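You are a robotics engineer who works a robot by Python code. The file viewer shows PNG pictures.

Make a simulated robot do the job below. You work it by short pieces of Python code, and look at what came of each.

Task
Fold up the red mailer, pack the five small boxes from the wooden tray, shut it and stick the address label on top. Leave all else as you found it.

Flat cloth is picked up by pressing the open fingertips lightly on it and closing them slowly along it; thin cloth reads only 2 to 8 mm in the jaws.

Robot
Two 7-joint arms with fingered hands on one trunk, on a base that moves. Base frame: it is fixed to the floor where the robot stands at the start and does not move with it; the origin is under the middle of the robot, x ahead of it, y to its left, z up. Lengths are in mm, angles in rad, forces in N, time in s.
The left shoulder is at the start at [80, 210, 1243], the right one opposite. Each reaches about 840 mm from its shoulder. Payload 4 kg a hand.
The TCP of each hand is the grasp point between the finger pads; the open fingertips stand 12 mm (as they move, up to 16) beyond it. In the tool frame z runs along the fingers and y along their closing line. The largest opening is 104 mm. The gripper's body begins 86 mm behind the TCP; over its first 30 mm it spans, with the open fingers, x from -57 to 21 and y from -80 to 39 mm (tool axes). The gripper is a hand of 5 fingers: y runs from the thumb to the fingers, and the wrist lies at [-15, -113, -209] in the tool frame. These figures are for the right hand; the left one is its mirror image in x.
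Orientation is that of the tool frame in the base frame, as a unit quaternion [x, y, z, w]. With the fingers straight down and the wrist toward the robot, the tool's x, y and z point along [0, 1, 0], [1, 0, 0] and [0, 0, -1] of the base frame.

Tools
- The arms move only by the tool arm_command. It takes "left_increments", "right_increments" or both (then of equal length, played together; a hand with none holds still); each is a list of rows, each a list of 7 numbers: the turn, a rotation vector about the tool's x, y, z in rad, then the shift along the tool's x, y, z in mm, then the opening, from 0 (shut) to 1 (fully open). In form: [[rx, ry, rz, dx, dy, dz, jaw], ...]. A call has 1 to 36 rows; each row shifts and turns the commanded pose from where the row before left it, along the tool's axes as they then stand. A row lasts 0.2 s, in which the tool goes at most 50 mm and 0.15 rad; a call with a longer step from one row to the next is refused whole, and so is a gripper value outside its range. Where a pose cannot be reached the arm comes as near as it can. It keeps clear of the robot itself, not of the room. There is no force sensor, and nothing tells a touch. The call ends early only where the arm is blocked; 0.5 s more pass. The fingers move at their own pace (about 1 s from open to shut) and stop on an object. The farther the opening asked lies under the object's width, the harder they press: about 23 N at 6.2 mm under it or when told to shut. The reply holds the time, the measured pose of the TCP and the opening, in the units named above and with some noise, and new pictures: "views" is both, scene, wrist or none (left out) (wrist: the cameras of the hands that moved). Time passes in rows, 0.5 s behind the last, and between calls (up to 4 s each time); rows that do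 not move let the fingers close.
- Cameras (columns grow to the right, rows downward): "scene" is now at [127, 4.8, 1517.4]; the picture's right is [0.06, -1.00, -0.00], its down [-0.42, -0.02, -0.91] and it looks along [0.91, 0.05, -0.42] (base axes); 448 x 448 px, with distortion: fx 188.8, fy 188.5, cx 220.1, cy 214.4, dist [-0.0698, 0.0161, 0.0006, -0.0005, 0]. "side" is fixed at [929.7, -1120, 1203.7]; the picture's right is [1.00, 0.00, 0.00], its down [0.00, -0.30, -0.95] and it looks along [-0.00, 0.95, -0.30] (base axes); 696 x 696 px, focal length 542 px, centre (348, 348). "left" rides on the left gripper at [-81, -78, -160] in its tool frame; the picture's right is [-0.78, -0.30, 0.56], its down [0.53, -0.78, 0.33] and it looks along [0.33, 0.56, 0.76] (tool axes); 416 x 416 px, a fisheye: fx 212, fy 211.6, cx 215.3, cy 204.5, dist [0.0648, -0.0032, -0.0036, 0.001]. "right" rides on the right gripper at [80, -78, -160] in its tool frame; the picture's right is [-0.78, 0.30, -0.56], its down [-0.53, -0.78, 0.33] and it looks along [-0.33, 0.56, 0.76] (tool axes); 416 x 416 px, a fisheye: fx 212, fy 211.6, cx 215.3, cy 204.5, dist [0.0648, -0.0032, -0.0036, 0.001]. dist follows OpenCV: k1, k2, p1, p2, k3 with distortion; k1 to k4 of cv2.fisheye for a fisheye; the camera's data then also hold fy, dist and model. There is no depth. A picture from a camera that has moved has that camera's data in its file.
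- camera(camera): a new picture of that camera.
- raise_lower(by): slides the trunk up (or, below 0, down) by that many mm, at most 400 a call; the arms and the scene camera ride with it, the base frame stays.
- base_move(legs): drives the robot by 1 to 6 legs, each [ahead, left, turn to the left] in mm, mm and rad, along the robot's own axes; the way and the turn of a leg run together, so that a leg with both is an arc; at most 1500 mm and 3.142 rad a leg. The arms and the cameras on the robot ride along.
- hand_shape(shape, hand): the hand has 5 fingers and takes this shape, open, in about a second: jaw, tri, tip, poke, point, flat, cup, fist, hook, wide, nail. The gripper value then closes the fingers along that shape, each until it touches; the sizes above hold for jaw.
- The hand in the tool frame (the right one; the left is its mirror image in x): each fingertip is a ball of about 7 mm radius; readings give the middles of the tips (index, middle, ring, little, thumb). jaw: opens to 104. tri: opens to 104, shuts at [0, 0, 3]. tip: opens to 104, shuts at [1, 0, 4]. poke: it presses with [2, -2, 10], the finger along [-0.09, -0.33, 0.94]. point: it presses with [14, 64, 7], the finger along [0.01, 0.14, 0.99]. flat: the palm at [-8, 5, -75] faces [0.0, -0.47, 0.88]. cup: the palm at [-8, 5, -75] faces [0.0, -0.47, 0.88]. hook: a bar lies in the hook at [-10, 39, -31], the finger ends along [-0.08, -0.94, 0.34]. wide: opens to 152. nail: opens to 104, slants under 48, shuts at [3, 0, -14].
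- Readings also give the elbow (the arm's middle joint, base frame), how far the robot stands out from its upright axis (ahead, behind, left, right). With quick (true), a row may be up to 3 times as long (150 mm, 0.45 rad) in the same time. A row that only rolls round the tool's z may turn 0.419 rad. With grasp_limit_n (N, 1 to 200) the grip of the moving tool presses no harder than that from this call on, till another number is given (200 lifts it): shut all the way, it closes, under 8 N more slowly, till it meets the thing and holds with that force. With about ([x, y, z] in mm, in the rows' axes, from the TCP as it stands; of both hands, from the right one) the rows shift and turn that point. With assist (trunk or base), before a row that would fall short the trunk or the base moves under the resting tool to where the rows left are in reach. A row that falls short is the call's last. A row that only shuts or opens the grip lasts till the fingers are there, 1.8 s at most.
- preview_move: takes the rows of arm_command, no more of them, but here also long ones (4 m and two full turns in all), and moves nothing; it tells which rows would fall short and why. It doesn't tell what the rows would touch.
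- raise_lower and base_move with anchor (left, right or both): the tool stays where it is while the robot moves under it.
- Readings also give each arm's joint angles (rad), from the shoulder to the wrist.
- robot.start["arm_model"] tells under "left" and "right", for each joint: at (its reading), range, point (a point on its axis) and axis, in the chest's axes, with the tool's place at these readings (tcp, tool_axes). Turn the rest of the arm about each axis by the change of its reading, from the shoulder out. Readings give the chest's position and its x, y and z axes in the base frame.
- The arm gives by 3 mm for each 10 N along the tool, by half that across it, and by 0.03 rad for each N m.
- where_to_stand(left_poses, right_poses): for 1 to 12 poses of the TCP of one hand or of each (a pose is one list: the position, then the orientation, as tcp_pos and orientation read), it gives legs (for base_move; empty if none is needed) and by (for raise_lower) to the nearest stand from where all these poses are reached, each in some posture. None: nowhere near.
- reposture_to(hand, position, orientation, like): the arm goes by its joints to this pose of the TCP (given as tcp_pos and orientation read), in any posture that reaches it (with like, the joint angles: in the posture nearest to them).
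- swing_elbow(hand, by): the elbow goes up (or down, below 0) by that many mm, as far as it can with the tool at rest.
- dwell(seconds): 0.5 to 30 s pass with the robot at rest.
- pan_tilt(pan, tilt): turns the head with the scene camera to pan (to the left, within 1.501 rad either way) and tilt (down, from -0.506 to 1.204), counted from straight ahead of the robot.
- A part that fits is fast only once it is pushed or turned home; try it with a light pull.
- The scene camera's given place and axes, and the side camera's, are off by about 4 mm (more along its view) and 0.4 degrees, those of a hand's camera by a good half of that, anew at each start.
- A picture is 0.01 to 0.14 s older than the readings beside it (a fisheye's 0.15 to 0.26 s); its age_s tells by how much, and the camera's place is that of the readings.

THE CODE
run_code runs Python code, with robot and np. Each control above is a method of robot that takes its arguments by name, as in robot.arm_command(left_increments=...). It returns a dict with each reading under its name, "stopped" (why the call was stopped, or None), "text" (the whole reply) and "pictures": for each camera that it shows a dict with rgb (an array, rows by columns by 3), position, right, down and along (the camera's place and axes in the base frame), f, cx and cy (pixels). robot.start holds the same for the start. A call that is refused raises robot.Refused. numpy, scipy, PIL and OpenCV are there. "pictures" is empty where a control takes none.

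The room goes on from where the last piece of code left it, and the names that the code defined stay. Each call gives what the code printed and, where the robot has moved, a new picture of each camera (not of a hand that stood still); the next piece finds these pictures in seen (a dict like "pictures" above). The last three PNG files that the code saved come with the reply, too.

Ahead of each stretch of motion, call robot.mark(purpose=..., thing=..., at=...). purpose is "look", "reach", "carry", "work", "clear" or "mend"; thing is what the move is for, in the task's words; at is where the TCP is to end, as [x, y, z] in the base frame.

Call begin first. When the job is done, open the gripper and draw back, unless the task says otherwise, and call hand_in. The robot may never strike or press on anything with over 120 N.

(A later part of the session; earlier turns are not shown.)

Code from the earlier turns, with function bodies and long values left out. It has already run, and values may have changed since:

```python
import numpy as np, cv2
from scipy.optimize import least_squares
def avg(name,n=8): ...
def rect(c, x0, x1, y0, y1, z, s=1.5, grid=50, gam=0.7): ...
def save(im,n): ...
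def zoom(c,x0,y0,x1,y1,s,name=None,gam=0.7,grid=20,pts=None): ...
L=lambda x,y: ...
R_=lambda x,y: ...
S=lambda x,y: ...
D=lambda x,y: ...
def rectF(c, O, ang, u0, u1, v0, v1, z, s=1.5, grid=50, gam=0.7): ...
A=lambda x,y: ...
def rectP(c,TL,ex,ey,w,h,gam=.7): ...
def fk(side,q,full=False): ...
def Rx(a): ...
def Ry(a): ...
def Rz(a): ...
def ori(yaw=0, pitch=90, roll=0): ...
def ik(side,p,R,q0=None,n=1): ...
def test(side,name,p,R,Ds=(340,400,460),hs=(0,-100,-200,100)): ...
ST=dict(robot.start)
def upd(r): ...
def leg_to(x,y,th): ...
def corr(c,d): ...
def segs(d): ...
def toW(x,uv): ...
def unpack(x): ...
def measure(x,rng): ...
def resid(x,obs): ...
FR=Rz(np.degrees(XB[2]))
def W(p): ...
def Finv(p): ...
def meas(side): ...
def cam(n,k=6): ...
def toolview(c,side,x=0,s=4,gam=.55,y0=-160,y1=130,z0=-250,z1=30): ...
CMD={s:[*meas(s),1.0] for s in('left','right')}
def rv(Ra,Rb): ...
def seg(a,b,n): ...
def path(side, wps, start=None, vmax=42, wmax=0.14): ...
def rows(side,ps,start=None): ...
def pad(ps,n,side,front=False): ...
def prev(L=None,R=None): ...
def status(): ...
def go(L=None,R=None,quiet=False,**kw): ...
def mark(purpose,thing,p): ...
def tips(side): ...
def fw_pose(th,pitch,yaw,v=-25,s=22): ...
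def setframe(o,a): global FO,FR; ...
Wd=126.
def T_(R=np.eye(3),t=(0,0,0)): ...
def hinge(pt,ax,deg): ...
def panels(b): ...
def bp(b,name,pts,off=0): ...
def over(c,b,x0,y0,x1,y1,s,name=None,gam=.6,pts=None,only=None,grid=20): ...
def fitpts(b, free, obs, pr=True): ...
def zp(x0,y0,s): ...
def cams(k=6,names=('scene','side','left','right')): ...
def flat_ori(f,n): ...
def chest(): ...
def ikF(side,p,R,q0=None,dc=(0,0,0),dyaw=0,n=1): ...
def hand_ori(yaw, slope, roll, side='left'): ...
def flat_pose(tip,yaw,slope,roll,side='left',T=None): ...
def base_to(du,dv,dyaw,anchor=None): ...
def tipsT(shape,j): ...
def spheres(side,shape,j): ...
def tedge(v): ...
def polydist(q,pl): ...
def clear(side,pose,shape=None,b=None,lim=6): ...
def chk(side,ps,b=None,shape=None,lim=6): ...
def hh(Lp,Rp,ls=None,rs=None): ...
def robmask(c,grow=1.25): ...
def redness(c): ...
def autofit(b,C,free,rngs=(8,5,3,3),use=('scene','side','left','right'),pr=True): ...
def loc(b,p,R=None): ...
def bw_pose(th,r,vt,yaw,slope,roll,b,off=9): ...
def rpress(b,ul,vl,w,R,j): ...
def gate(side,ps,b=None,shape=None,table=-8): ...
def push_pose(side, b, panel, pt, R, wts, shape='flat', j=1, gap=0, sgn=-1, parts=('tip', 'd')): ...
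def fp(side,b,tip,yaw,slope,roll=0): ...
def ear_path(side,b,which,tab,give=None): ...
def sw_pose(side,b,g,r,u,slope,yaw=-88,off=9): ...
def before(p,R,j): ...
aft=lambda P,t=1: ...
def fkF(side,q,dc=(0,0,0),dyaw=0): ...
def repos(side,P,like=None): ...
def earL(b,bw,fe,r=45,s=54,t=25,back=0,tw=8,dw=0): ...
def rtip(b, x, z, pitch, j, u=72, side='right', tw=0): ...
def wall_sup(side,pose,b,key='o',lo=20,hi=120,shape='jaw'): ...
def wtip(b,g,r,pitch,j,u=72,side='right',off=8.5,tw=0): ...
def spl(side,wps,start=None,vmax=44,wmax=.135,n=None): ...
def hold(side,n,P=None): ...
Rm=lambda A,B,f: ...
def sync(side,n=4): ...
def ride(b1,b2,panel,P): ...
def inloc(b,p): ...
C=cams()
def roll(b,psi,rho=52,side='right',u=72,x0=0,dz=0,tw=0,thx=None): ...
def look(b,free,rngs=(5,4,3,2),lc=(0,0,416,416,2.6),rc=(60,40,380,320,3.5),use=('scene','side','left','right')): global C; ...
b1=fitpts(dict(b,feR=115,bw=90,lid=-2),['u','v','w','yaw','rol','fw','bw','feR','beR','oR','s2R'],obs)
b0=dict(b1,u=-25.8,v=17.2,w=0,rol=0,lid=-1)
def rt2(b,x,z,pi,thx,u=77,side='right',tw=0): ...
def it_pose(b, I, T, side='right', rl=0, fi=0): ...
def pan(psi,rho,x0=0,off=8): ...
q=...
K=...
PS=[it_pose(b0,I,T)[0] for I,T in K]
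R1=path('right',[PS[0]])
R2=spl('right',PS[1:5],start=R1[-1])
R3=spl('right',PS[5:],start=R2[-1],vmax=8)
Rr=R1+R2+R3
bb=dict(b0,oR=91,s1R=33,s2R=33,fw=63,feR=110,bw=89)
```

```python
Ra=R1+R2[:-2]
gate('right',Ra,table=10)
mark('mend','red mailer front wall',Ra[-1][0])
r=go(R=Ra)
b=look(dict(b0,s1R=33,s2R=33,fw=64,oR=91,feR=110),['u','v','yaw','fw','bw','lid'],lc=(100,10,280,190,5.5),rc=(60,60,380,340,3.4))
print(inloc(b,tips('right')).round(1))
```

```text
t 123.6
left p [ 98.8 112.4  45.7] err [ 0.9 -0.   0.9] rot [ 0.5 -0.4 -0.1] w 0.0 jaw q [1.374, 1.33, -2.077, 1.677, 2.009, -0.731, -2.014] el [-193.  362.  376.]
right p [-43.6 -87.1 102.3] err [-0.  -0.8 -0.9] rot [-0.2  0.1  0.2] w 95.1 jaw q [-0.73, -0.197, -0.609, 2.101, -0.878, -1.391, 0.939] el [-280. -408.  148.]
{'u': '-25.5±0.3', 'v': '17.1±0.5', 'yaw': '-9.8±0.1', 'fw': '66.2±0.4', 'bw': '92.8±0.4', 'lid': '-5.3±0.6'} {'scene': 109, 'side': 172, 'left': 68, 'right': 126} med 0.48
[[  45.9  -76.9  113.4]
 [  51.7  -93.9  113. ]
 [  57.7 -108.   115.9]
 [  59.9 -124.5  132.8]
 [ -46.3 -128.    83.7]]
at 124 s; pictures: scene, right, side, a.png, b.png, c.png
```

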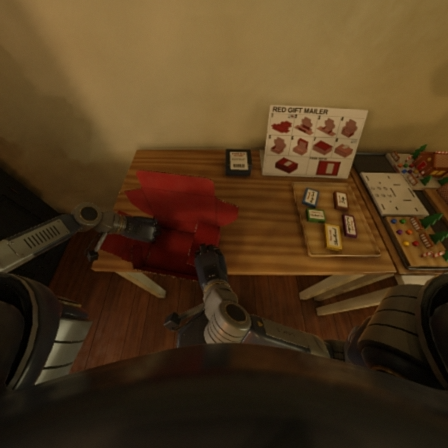

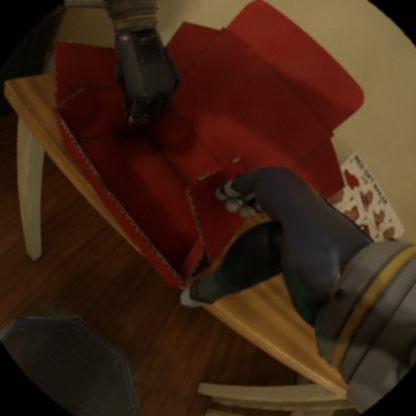

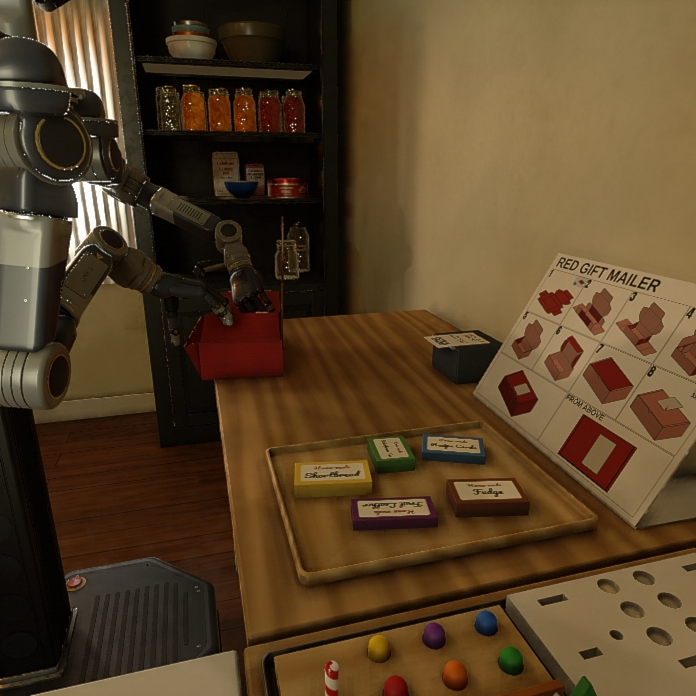

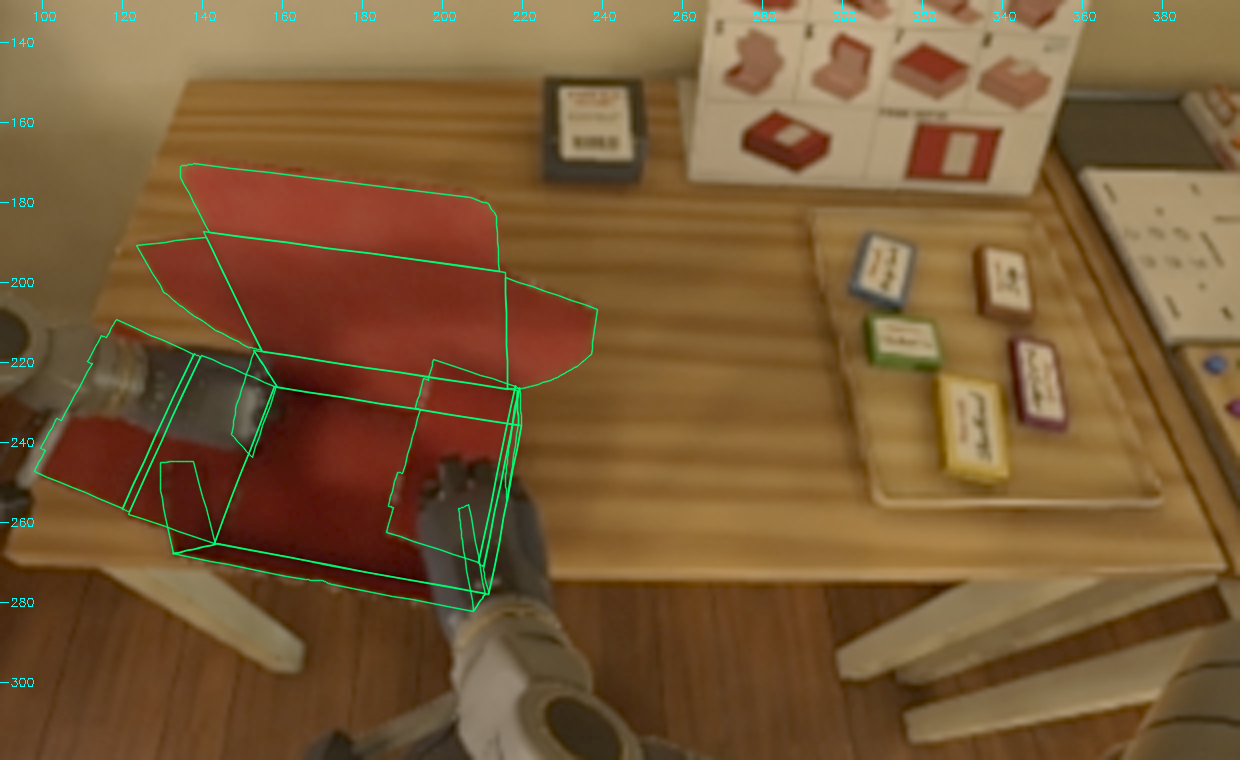

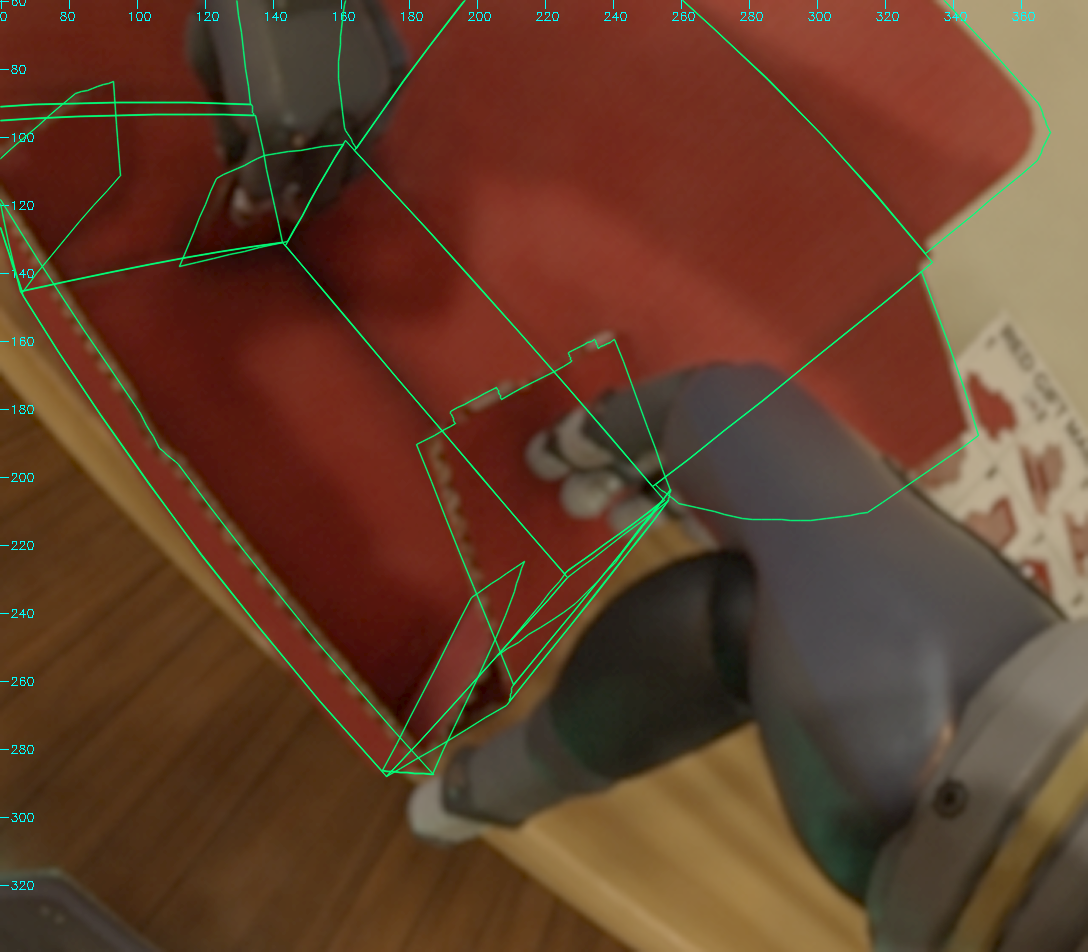

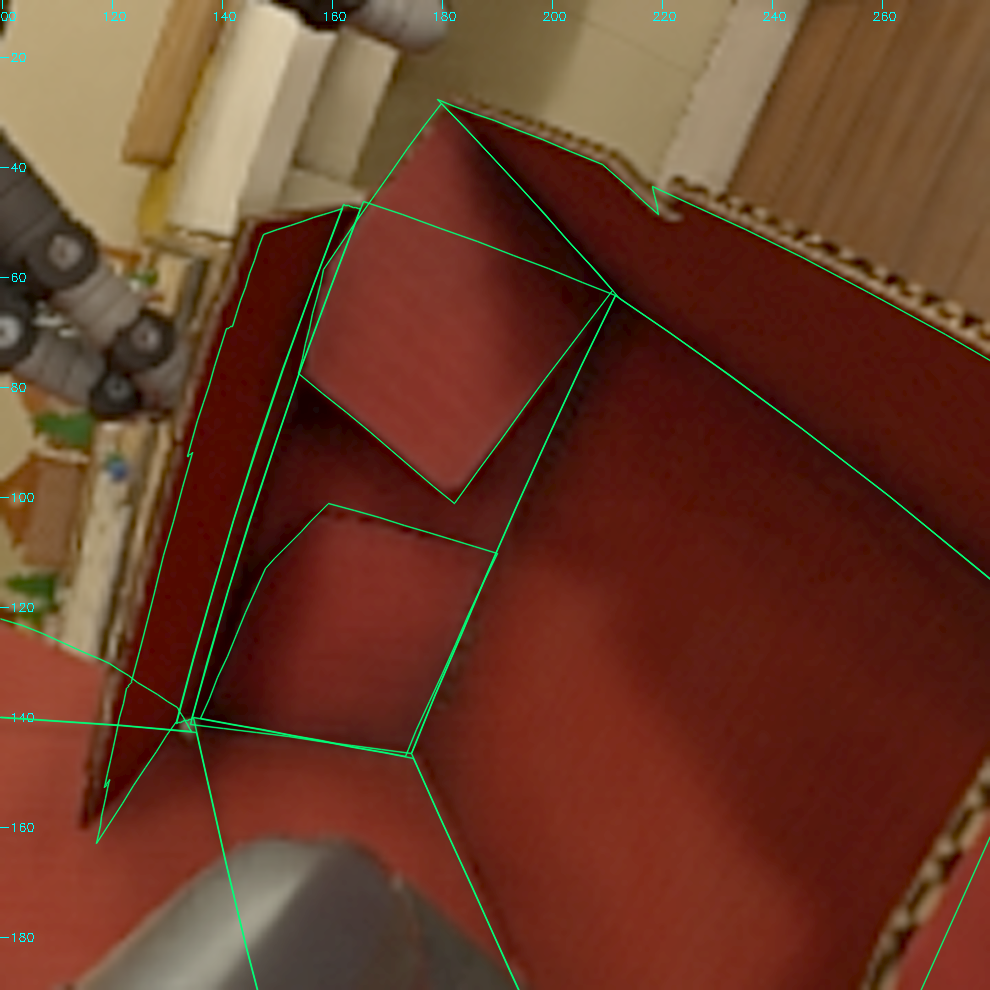

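```python
b0.update(u=-25.6,v=17,yaw=-9.8)
K=[((43,*pan(65,54)),(-51,9,74)),((42,*pan(65,54)),(-48,15,62)),((42,*pan(66,54)),(-28,16,64)),((42,*pan(68,54)),(-8,16,66))]
PS=[it_pose(b0,I,T)[0] for I,T in K]
R2=path('right',PS[:2]);R3=spl('right',PS[2:],start=R2[-1],vmax=7)
Rr=R2+R3
gate('right',Rr,table=10)
mark('work','red mailer front wall',Rr[-1][0])
r=go(R=Rr)
b=look(dict(b0,s1R=33,s2R=33,fw=88,oR=91,feR=89),['u','v','yaw','fw','bw','lid'],lc=(100,10,280,190,5.5),rc=(60,60,380,340,3.4))
print(inloc(b,tips('right')).round(1))
```

```text
t 125.3
left p [ 98.9 112.3  45.8] err [ 1. -0.  1.] rot [ 0.5 -0.4 -0.1] w 0.0 jaw q [1.374, 1.328, -2.077, 1.677, 2.009, -0.731, -2.016] el [-190.  359.  376.]
right p [-26.3 -80.3  89.9] err [-1.4  0.2 -1.5] rot [-0.1  0.1 -0.1] w 75.9 jaw q [-0.85, -0.389, -0.483, 1.92, -1.426, -0.99, 1.391] el [-313. -458.  168.]
{'u': '-18.9±0.3', 'v': '9.2±0.6', 'yaw': '-6.8±0.1', 'fw': '85.3±0.5', 'bw': '90.4±0.5', 'lid': '-0.5±0.7'} {'scene': 119, 'side': 163, 'left': 52, 'right': 70} med 0.55
[[  31.   -68.5  111.9]
 [  38.   -85.   111.1]
 [  42.3 -101.1  112.5]
 [  43.3 -118.7  122.8]
 [ -31.3 -105.8   57.4]]
at 126 s; pictures: scene, right, side, a.png, b.png, c.png
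```

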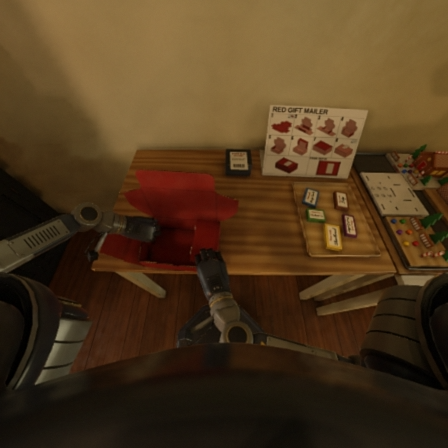

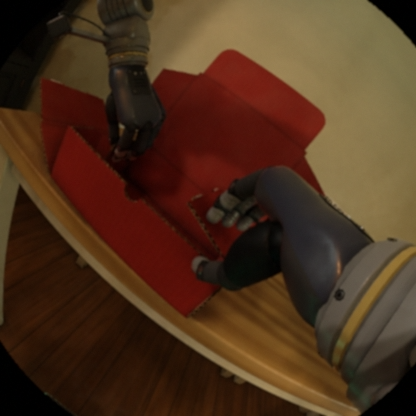

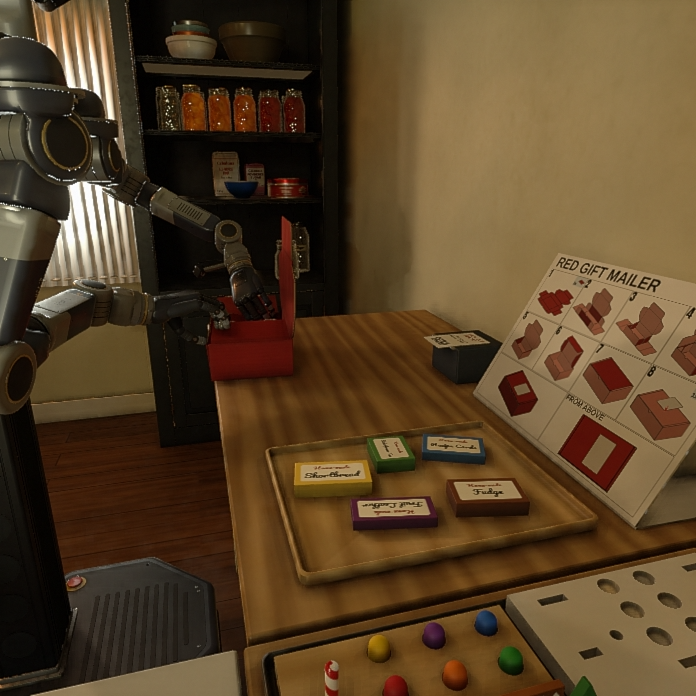

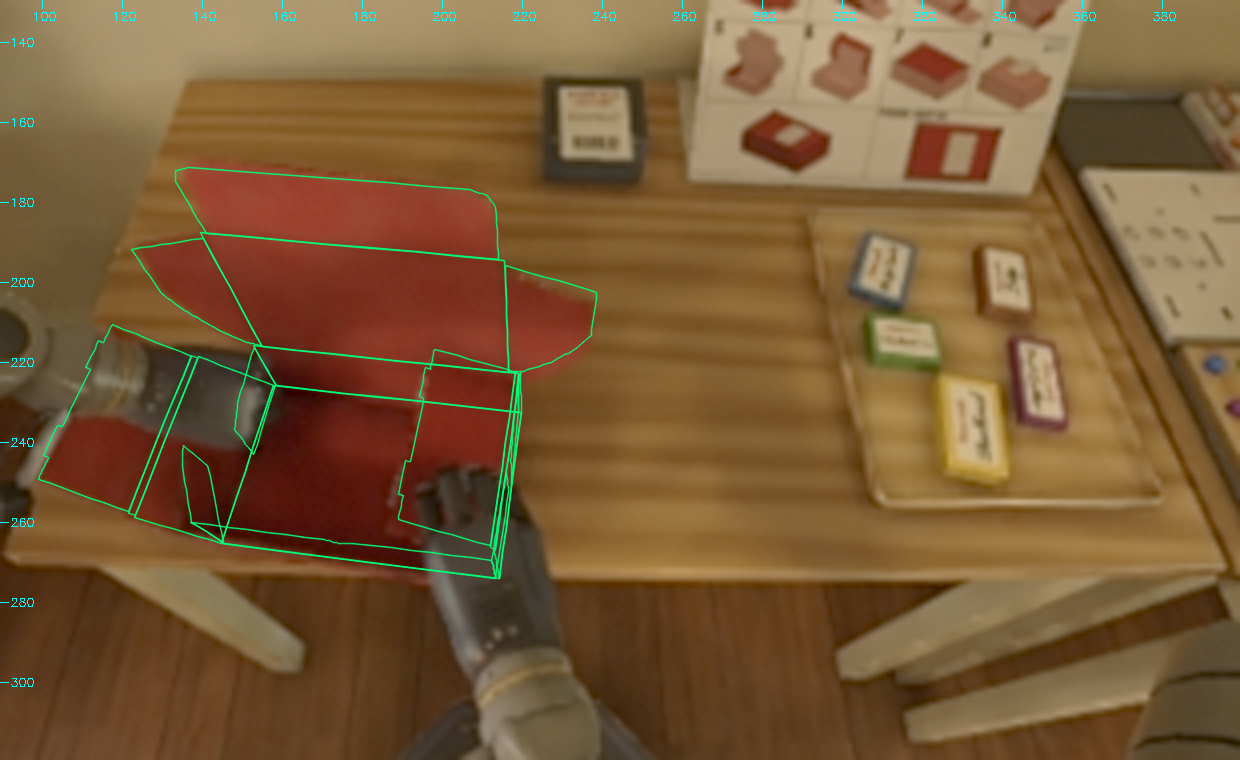

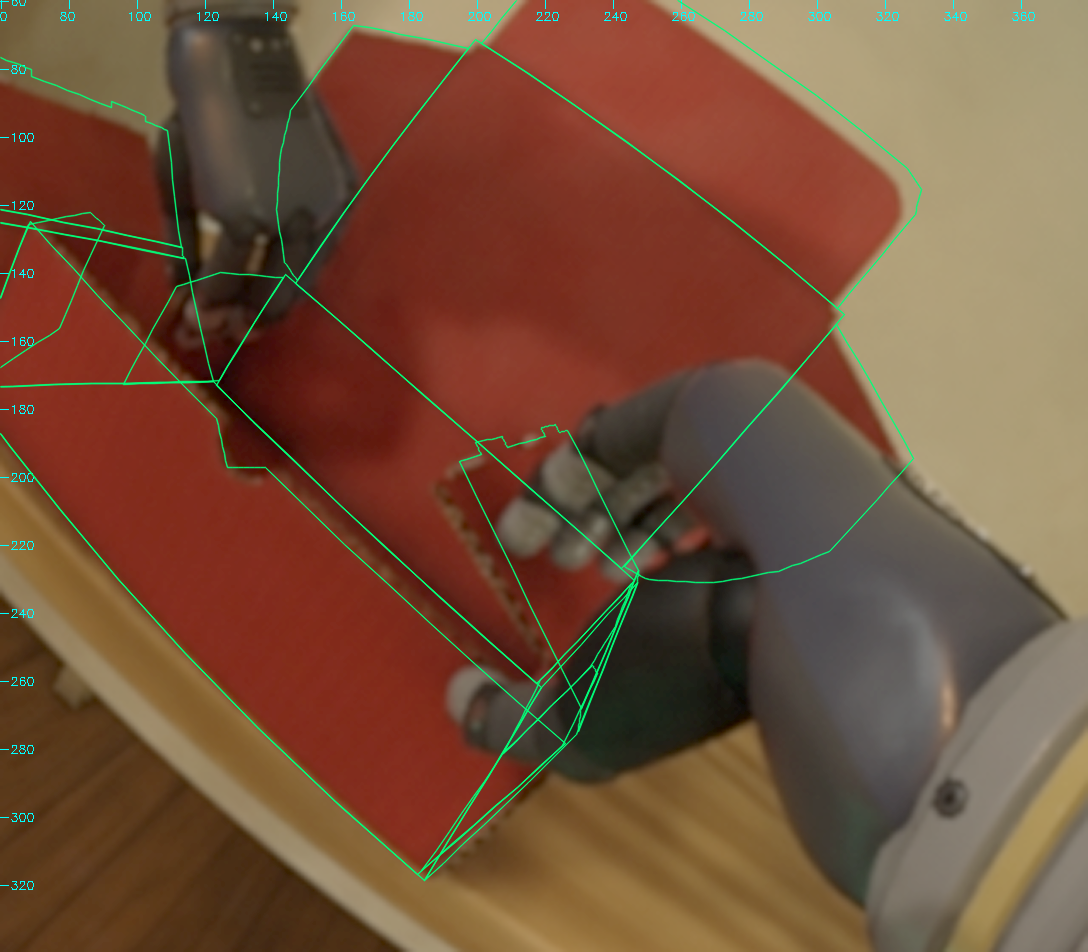

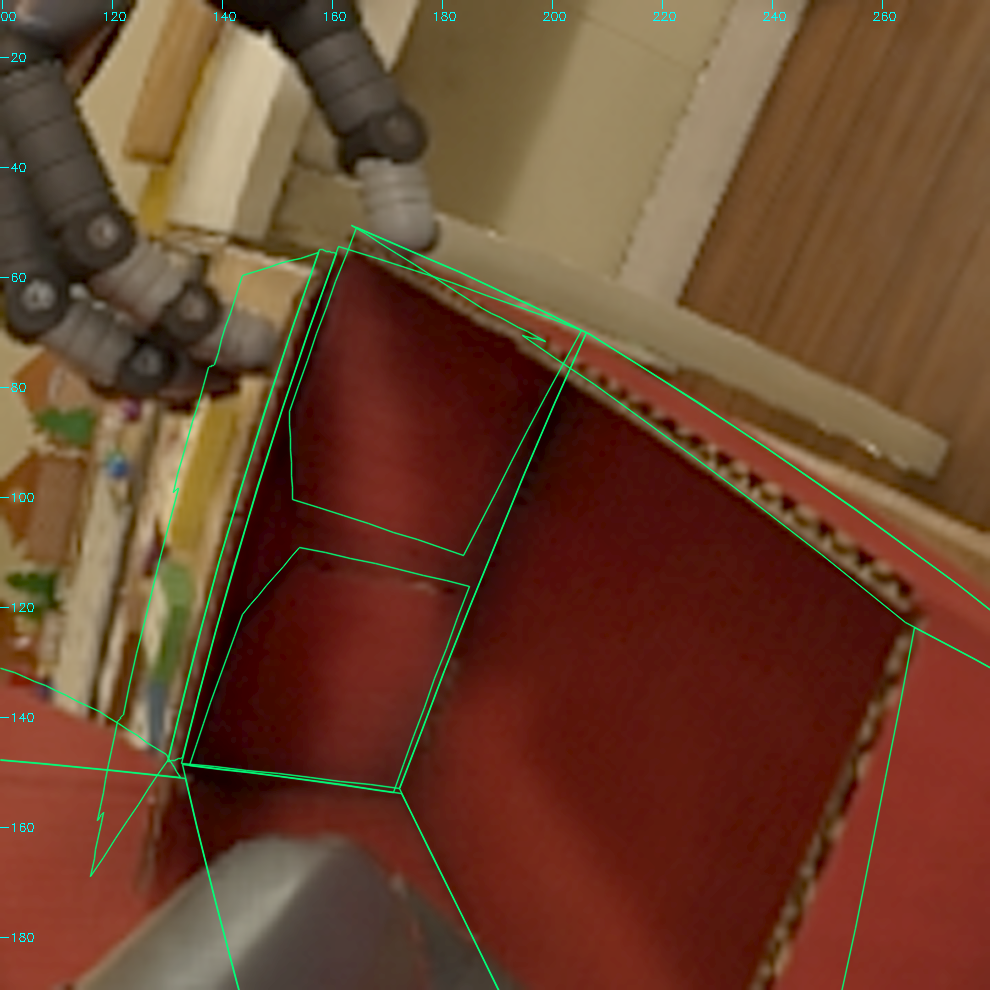

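```python
import re,json
def nowtips(side):
    t=robot.preview_move(**{side+'_increments':[[0,0,0,0,0,0,float(CMD[side][2])]]})['text']
    return Finv(np.array(json.loads(re.search(r'base frame\): (\[\[.*?\]\])',t).group(1))))
b=autofit(dict(b,s1R=39,s2R=39),C,['u','v','yaw','fw','bw','lid','tuck','s2R'],rngs=(4,3,2))
print(inloc(b,nowtips('right')).round(1))
P=CMD['right'];print(inloc(b,P[0]+tipsT('jaw',P[2])@P[1].T).round(1))
C=cams()
over(C['left'],b,100,10,280,190,5.5,'a.png');over(C['right'],b,120,140,300,330,5.4,'b.png');over(C['side'],b,175,275,315,395,7.5,'c.png')
```

```text
{'u': '-18.7±0.3', 'v': '9.6±0.6', 'yaw': '-6.8±0.1', 'fw': '85.2±0.5', 'bw': '90.3±0.5', 'lid': '-0.3±0.7', 'tuck': '2.2±1.0', 's2R': '44.5±26.7'} {'scene': 117, 'side': 154, 'left': 79, 'right': 69} med 0.55
[[  16.8  -77.3  100. ]
 [  25.4  -92.   101. ]
 [  33.2 -105.6  104. ]
 [  34.1 -123.   115. ]
 [  -9.8  -96.    76. ]]
[[  30.3  -70.9  111.5]
 [  38.4  -85.8  111.4]
 [  44.  -101.3  114.7]
 [  42.6 -118.9  125.1]
 [ -21.5 -102.9   66. ]]
at 126 s; pictures: scene, side, a.png, b.png, c.png
```

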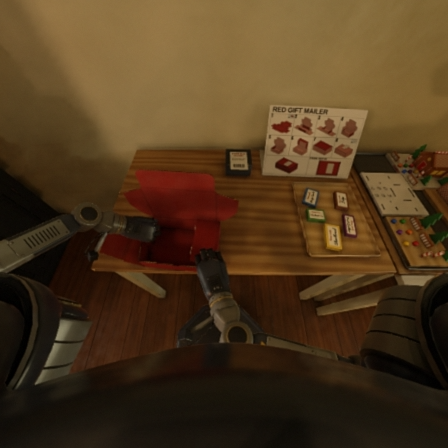

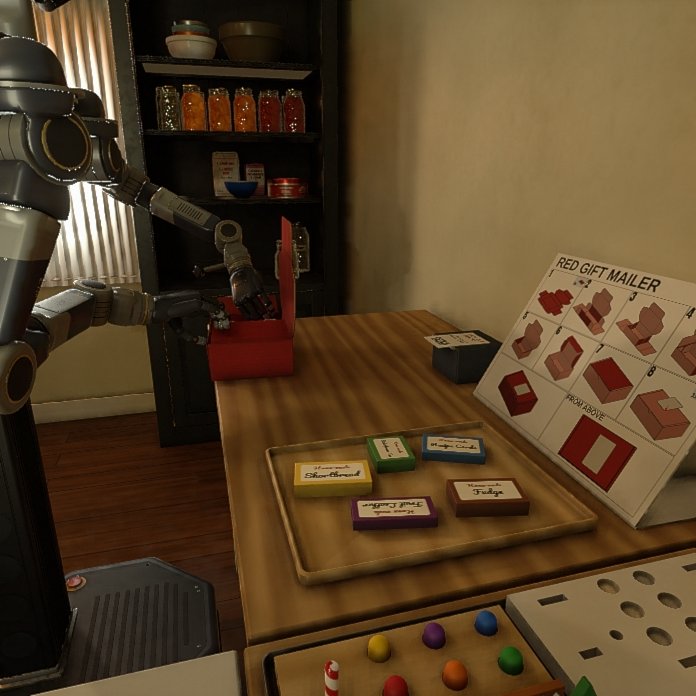

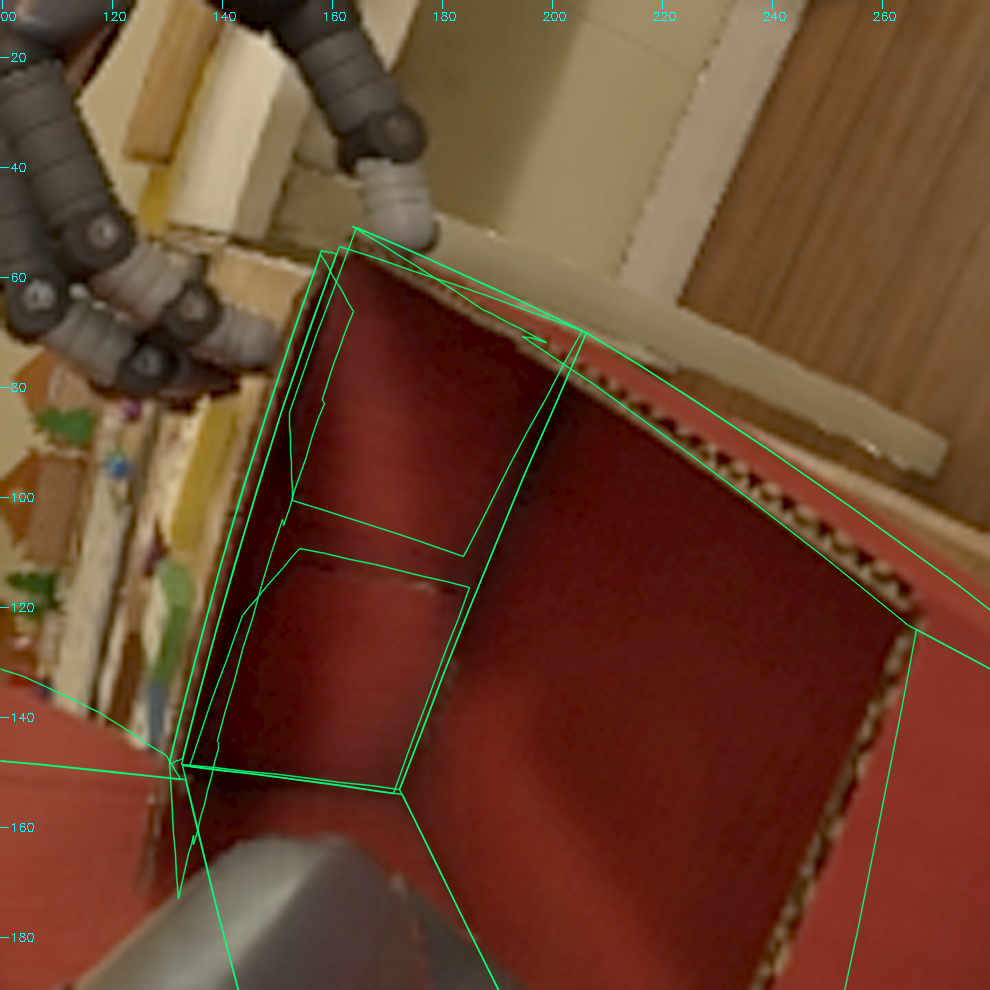

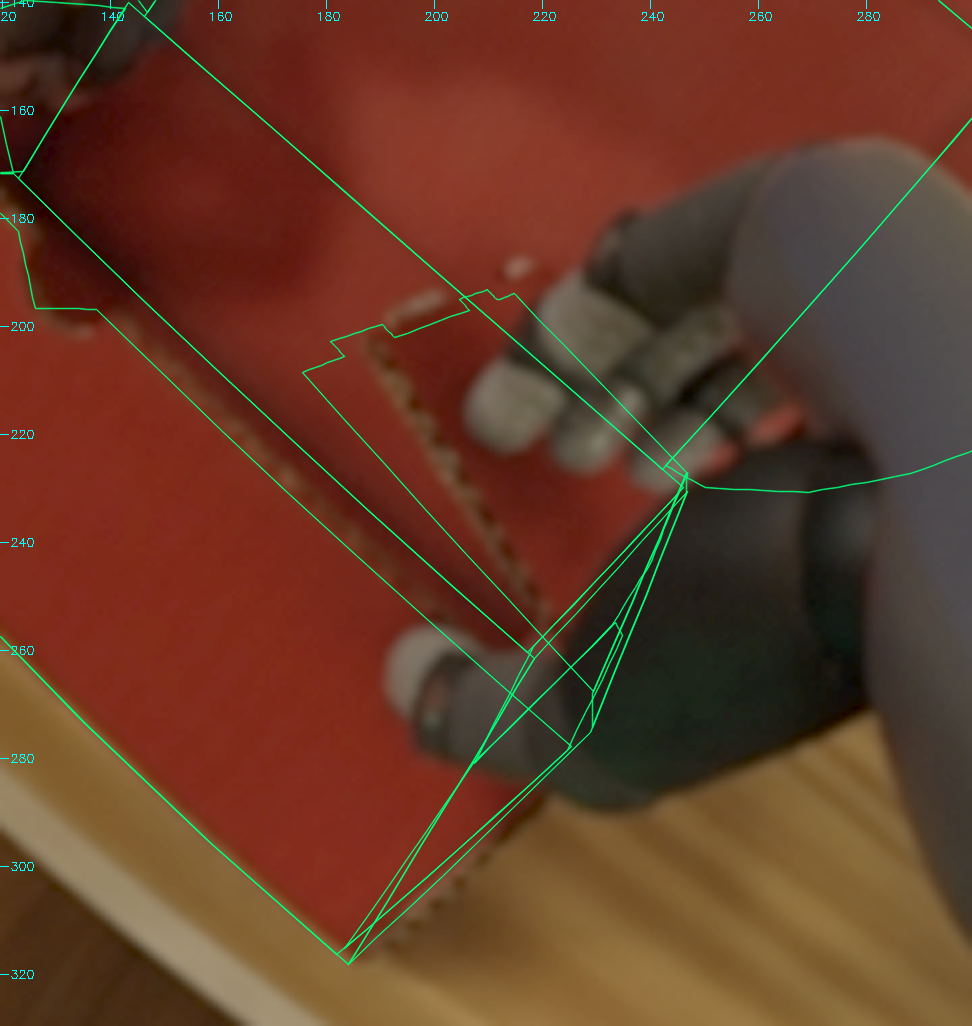

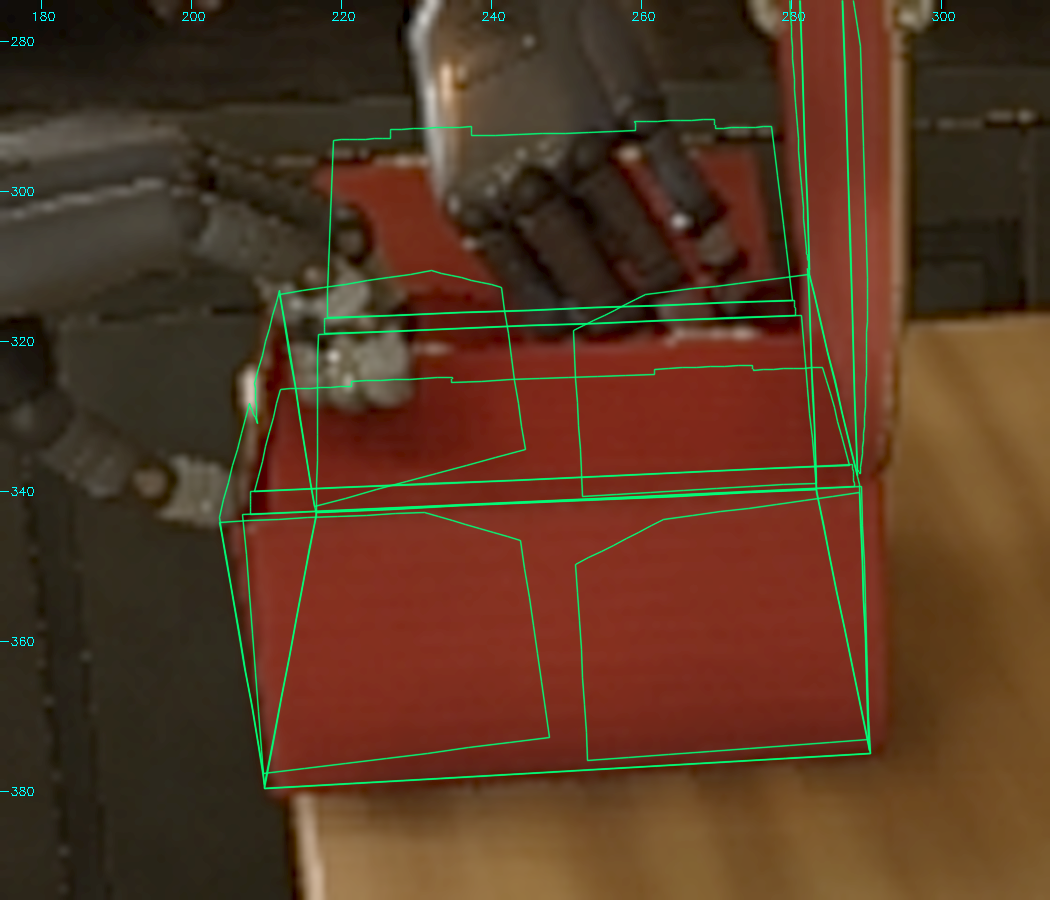

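```python
def campose(side,c=None):
    c=c or robot.camera(camera=side)['pictures'][side]
    s=-1 if side=='left' else 1
    A=np.array([c['right'],c['down'],c['along']]).T
    At=np.array([[-.78,.30*s,-.56*s],[-.53*s,-.78,.33],[-.33*s,.56,.76]]).T
    U,_,V=np.linalg.svd(A@At.T);R=FR.T@(U@V)
    return Finv(np.array(c['position']))-R@np.array([80*s if s>0 else -81,-78,-160]),R
for sd_ in('left','right'):
    p,R=campose(sd_);print(sd_,(p-CMD[sd_][0]).round(1),np.degrees(rv(CMD[sd_][1],R)).round(1),CMD[sd_][2])
r=robot.camera(camera='right');print(r['text']);print(r.keys())
zoom(C['left'],100,110,190,190,11,'a.png');zoom(C['side'],262,300,310,360,16,'b.png');zoom(C['scene'],190,205,240,260,18,'c.png')
```

```text
left [2.1 0.9 0.5] [ 0.6 -0.1 -0.3] 0.0
right [ 0.3 -0.6 -1.3] [ 0.  -0.1  0.1] 0.5900036746306807
taken
dict_keys(['stopped', 'text', 'taken', 'pictures'])
at 126 s; pictures: a.png, b.png, c.png
```

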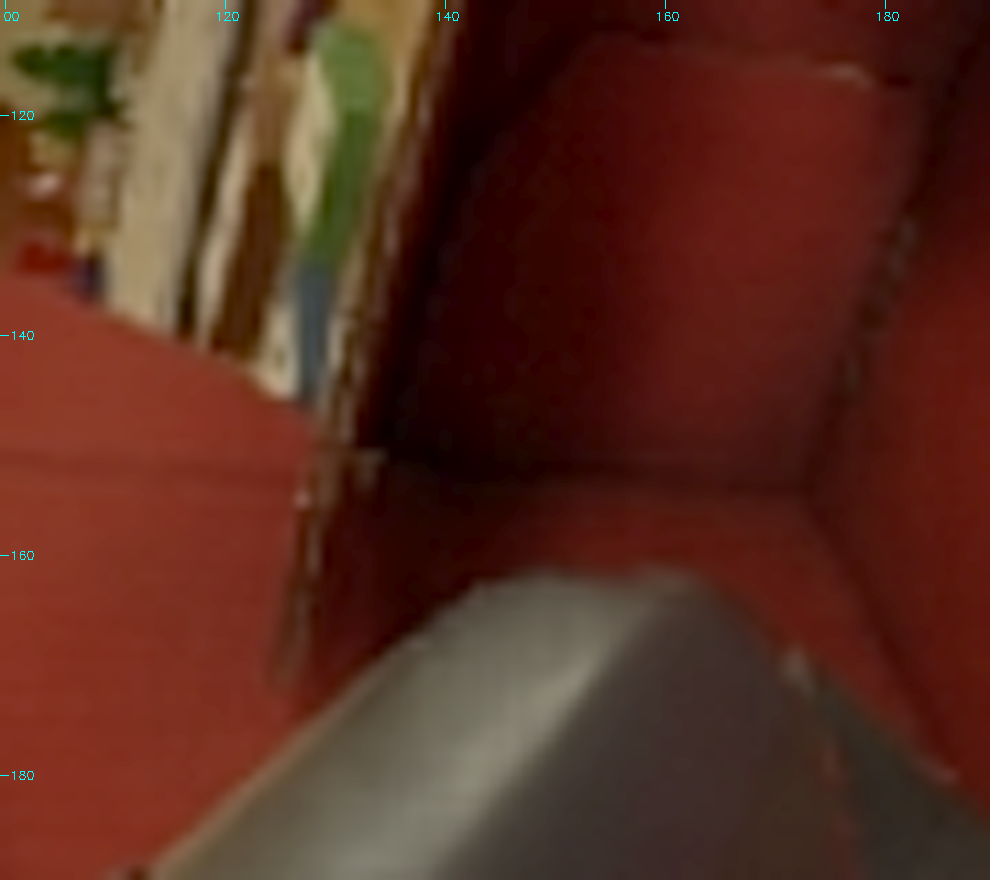

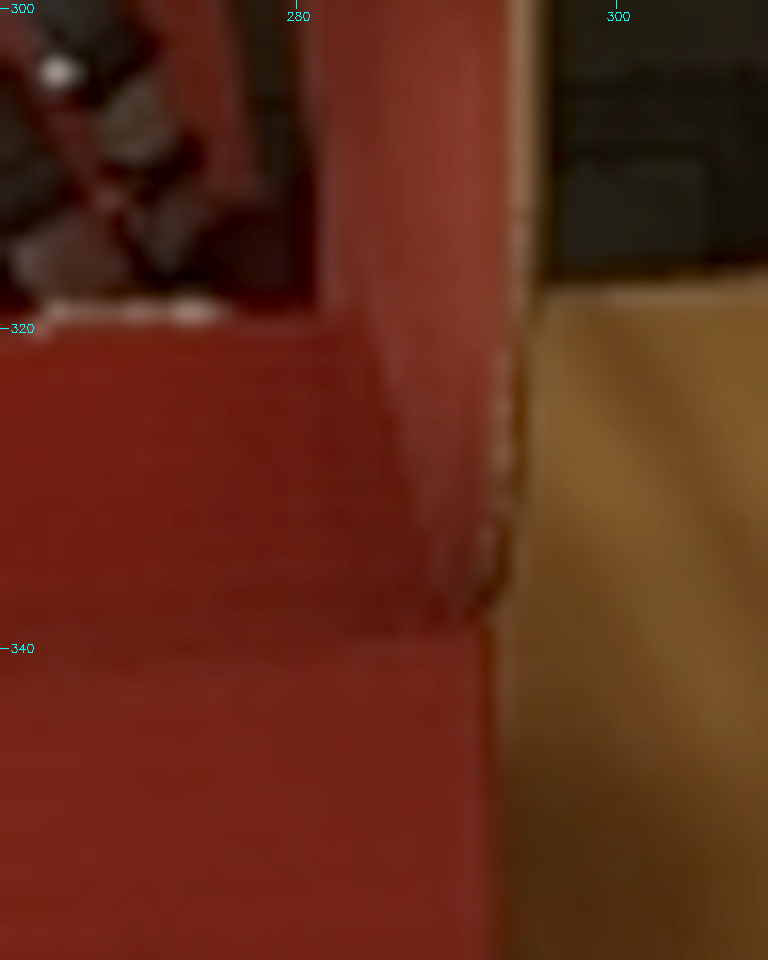

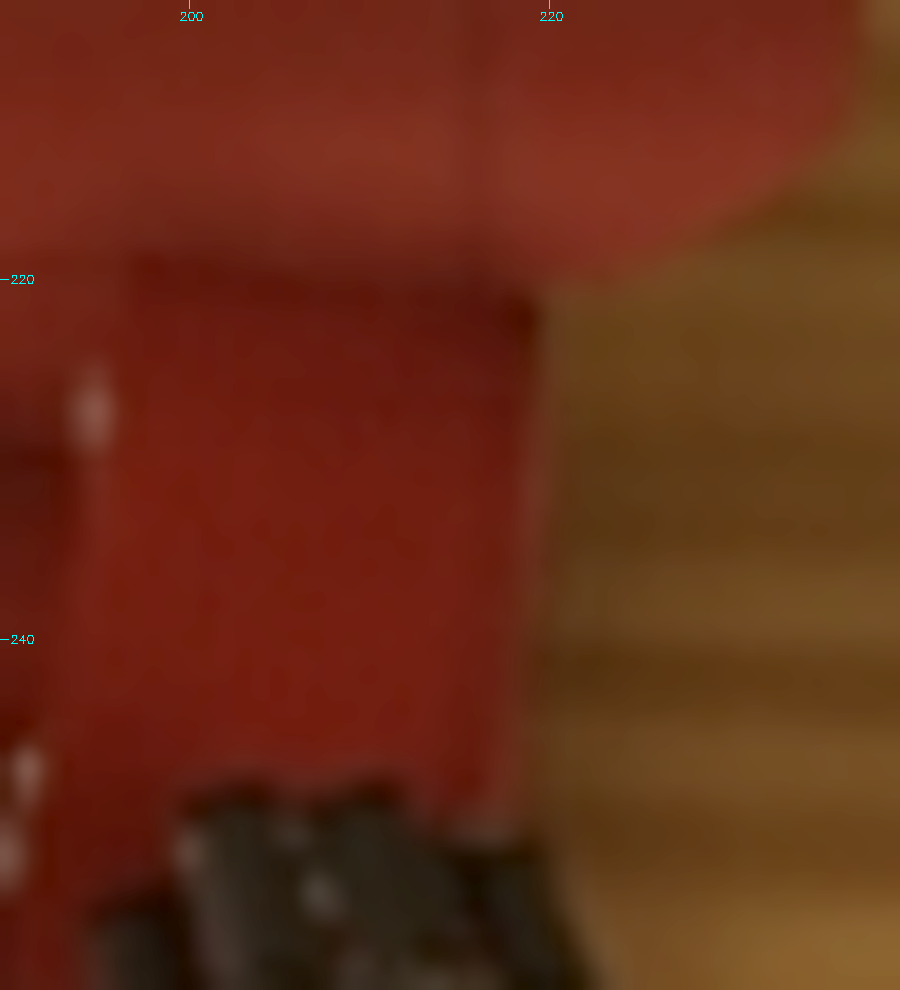

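```python
b0=dict(b,u=-18.3,v=10.5,yaw=-6.8,fw=88,oR=91,feR=89,beR=88)
c=CMD['right']
P1=(c[0]+[0,0,-9],c[1],c[2])
P2,z=it_pose(b0,(50,*pan(99,60)),(-9.5,12,62),rl=0);print(z)
for rl in(-12,0,12):
    P,z=it_pose(b0,(50,*pan(99,60)),(-9.5,12,62),rl=rl)
    print(rl,z.round(2),inloc(b0,P[0]+tipsT('jaw',P[2])@P[1].T).round().tolist(),clear('right',P,'jaw',dict(b0,s1R=50,s2R=50),7))
P2,z=it_pose(b0,(50,*pan(99,60)),(-9.5,12,62),rl=8)
Rr=[P1]+[(p[0],p[1],P2[2]) for p in path('right',[P2],start=P1)]
for p in Rr: print(p[0].round(),round(p[2],2),inloc(b0,p[0]+tipsT('jaw',.27)[[0,4]]@p[1].T).round().tolist(),inloc(b0,p[0]+tipsT('jaw',p[2])[[0,4]]@p[1].T).round().tolist())
print(robot.preview_move(right_increments=rows('right',Rr))['text'])
```

```text
[37.63486538 75.83277781  0.65090157]
-12 [37.86 74.98  0.65] [[50.0, -61.0, 81.0], [60.0, -74.0, 84.0], [68.0, -87.0, 91.0], [72.0, -100.0, 107.0], [-9.0, -114.0, 62.0]] {'fw': ('thtip', -1), 'feR': ('thtip', 3), 'oR': ('thtip', 6), 'iR': ('f0tip', 2)}
0 [37.63 75.83  0.65] [[50.0, -61.0, 81.0], [61.0, -74.0, 81.0], [71.0, -87.0, 84.0], [76.0, -102.0, 98.0], [-9.0, -114.0, 62.0]] {'fw': ('thtip', -1), 'feR': ('thd', 3), 'oR': ('thd', 6), 'sR': ('thd', 6), 'iR': ('f1tip', -1)}
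12 [37.6  76.72  0.65] [[50.0, -61.0, 81.0], [61.0, -73.0, 77.0], [72.0, -86.0, 78.0], [80.0, -102.0, 88.0], [-9.0, -114.0, 62.0]] {'fw': ('thd', -2), 'feR': ('thd', -1), 'oR': ('thd', 3), 'sR': ('thd', 4), 'iR': ('f2tip', -6)}
[-25. -80.  82.] 0.59 [[18.0, -77.0, 92.0], [-10.0, -98.0, 67.0]] [[30.0, -72.0, 103.0], [-22.0, -104.0, 57.0]]
[-20. -81.  80.] 0.65 [[23.0, -76.0, 88.0], [-6.0, -99.0, 67.0]] [[37.0, -68.0, 99.0], [-21.0, -107.0, 57.0]]
[-16. -81.  78.] 0.65 [[27.0, -75.0, 84.0], [-3.0, -100.0, 66.0]] [[42.0, -65.0, 93.0], [-18.0, -110.0, 58.0]]
[-11. -81.  76.] 0.65 [[31.0, -73.0, 80.0], [1.0, -101.0, 66.0]] [[46.0, -63.0, 87.0], [-14.0, -112.0, 60.0]]
[ -7. -82.  74.] 0.65 [[35.0, -72.0, 76.0], [6.0, -102.0, 66.0]] [[50.0, -61.0, 81.0], [-9.0, -114.0, 62.0]]
every row is in reach
right fingertips at the last pose, as now bent (base frame): [[671.0, -33.0, 875.0], [684.0, -44.0, 873.0], [698.0, -52.0, 874.0], [710.0, -65.0, 884.0], [648.0, -66.0, 866.0]]
at 126 s; pictures: scene, side
```

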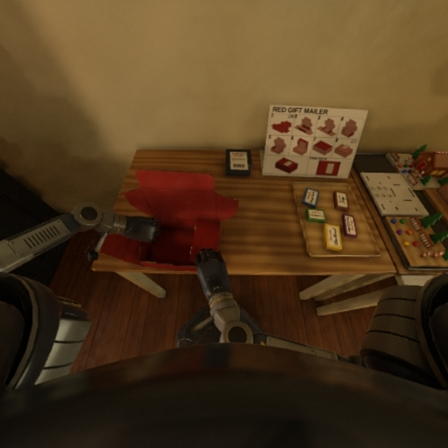

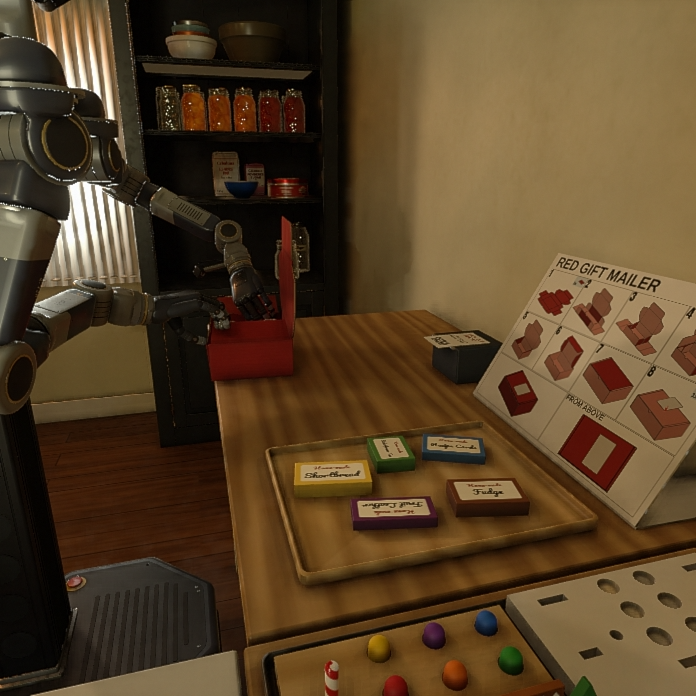

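```python
P2,z=it_pose(b0,(58,*pan(101,60)),(-9.5,12,62),rl=-3);print(z)
Rr=[P1]+[(p[0],p[1],P2[2]) for p in path('right',[P2],start=P1)]
gate('right',Rr,table=10)
mark('work','red mailer right inner wall',Rr[-1][0])
r=go(R=Rr)
b=look(dict(b0,s1R=50,s2R=50),['u','v','yaw','fw','bw','lid'],lc=(100,10,280,190,5.5),rc=(100,120,320,340,4.5))
print(inloc(b,nowtips('right')).round(1),r['text'][:100])
```

```text
[34.40780511 78.0120666   0.70440409]
t 127.4
left p [ 98.8 112.5  45.7] err [0.9 0.1 0.9] rot [ 0.6 -0.2 -0.2] w 0.0 jaw q [1.375, 1.328, -2.077, 1.681, 2.007, -0.73, -2.014] el [-190.  359.  376.]
right p [ -4.3 -79.5  74.8] err [-1.   2.1  1.2] rot [-0.1  0.1 -0.1] w 71.9 jaw q [-0.721, -0.164, -0.365, 2.032, -0.567, -1.175, 0.593] el [-276. -402.  144.]
{'u': '-18.6±0.2', 'v': '3.2±0.7', 'yaw': '-4.7±0.1', 'fw': '86.9±0.5', 'bw': '87.5±0.5', 'lid': '2.3±0.8'} {'scene': 134, 'side': 129, 'left': 108, 'right': 61} med 0.4
[[  54.6  -55.8   77. ]
 [  66.2  -68.5   79. ]
 [  72.   -84.1   82. ]
 [  76.1  -98.3   96. ]
 [ -16.6 -106.    60. ]] clock: 127.4
left_tcp_pos: [707.8, 163.6, 845.7]
left_orientation: [0.974, 0.021, 0.223, -0.042]
lef
at 127 s; pictures: scene, right, side, a.png, b.png, c.png
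```

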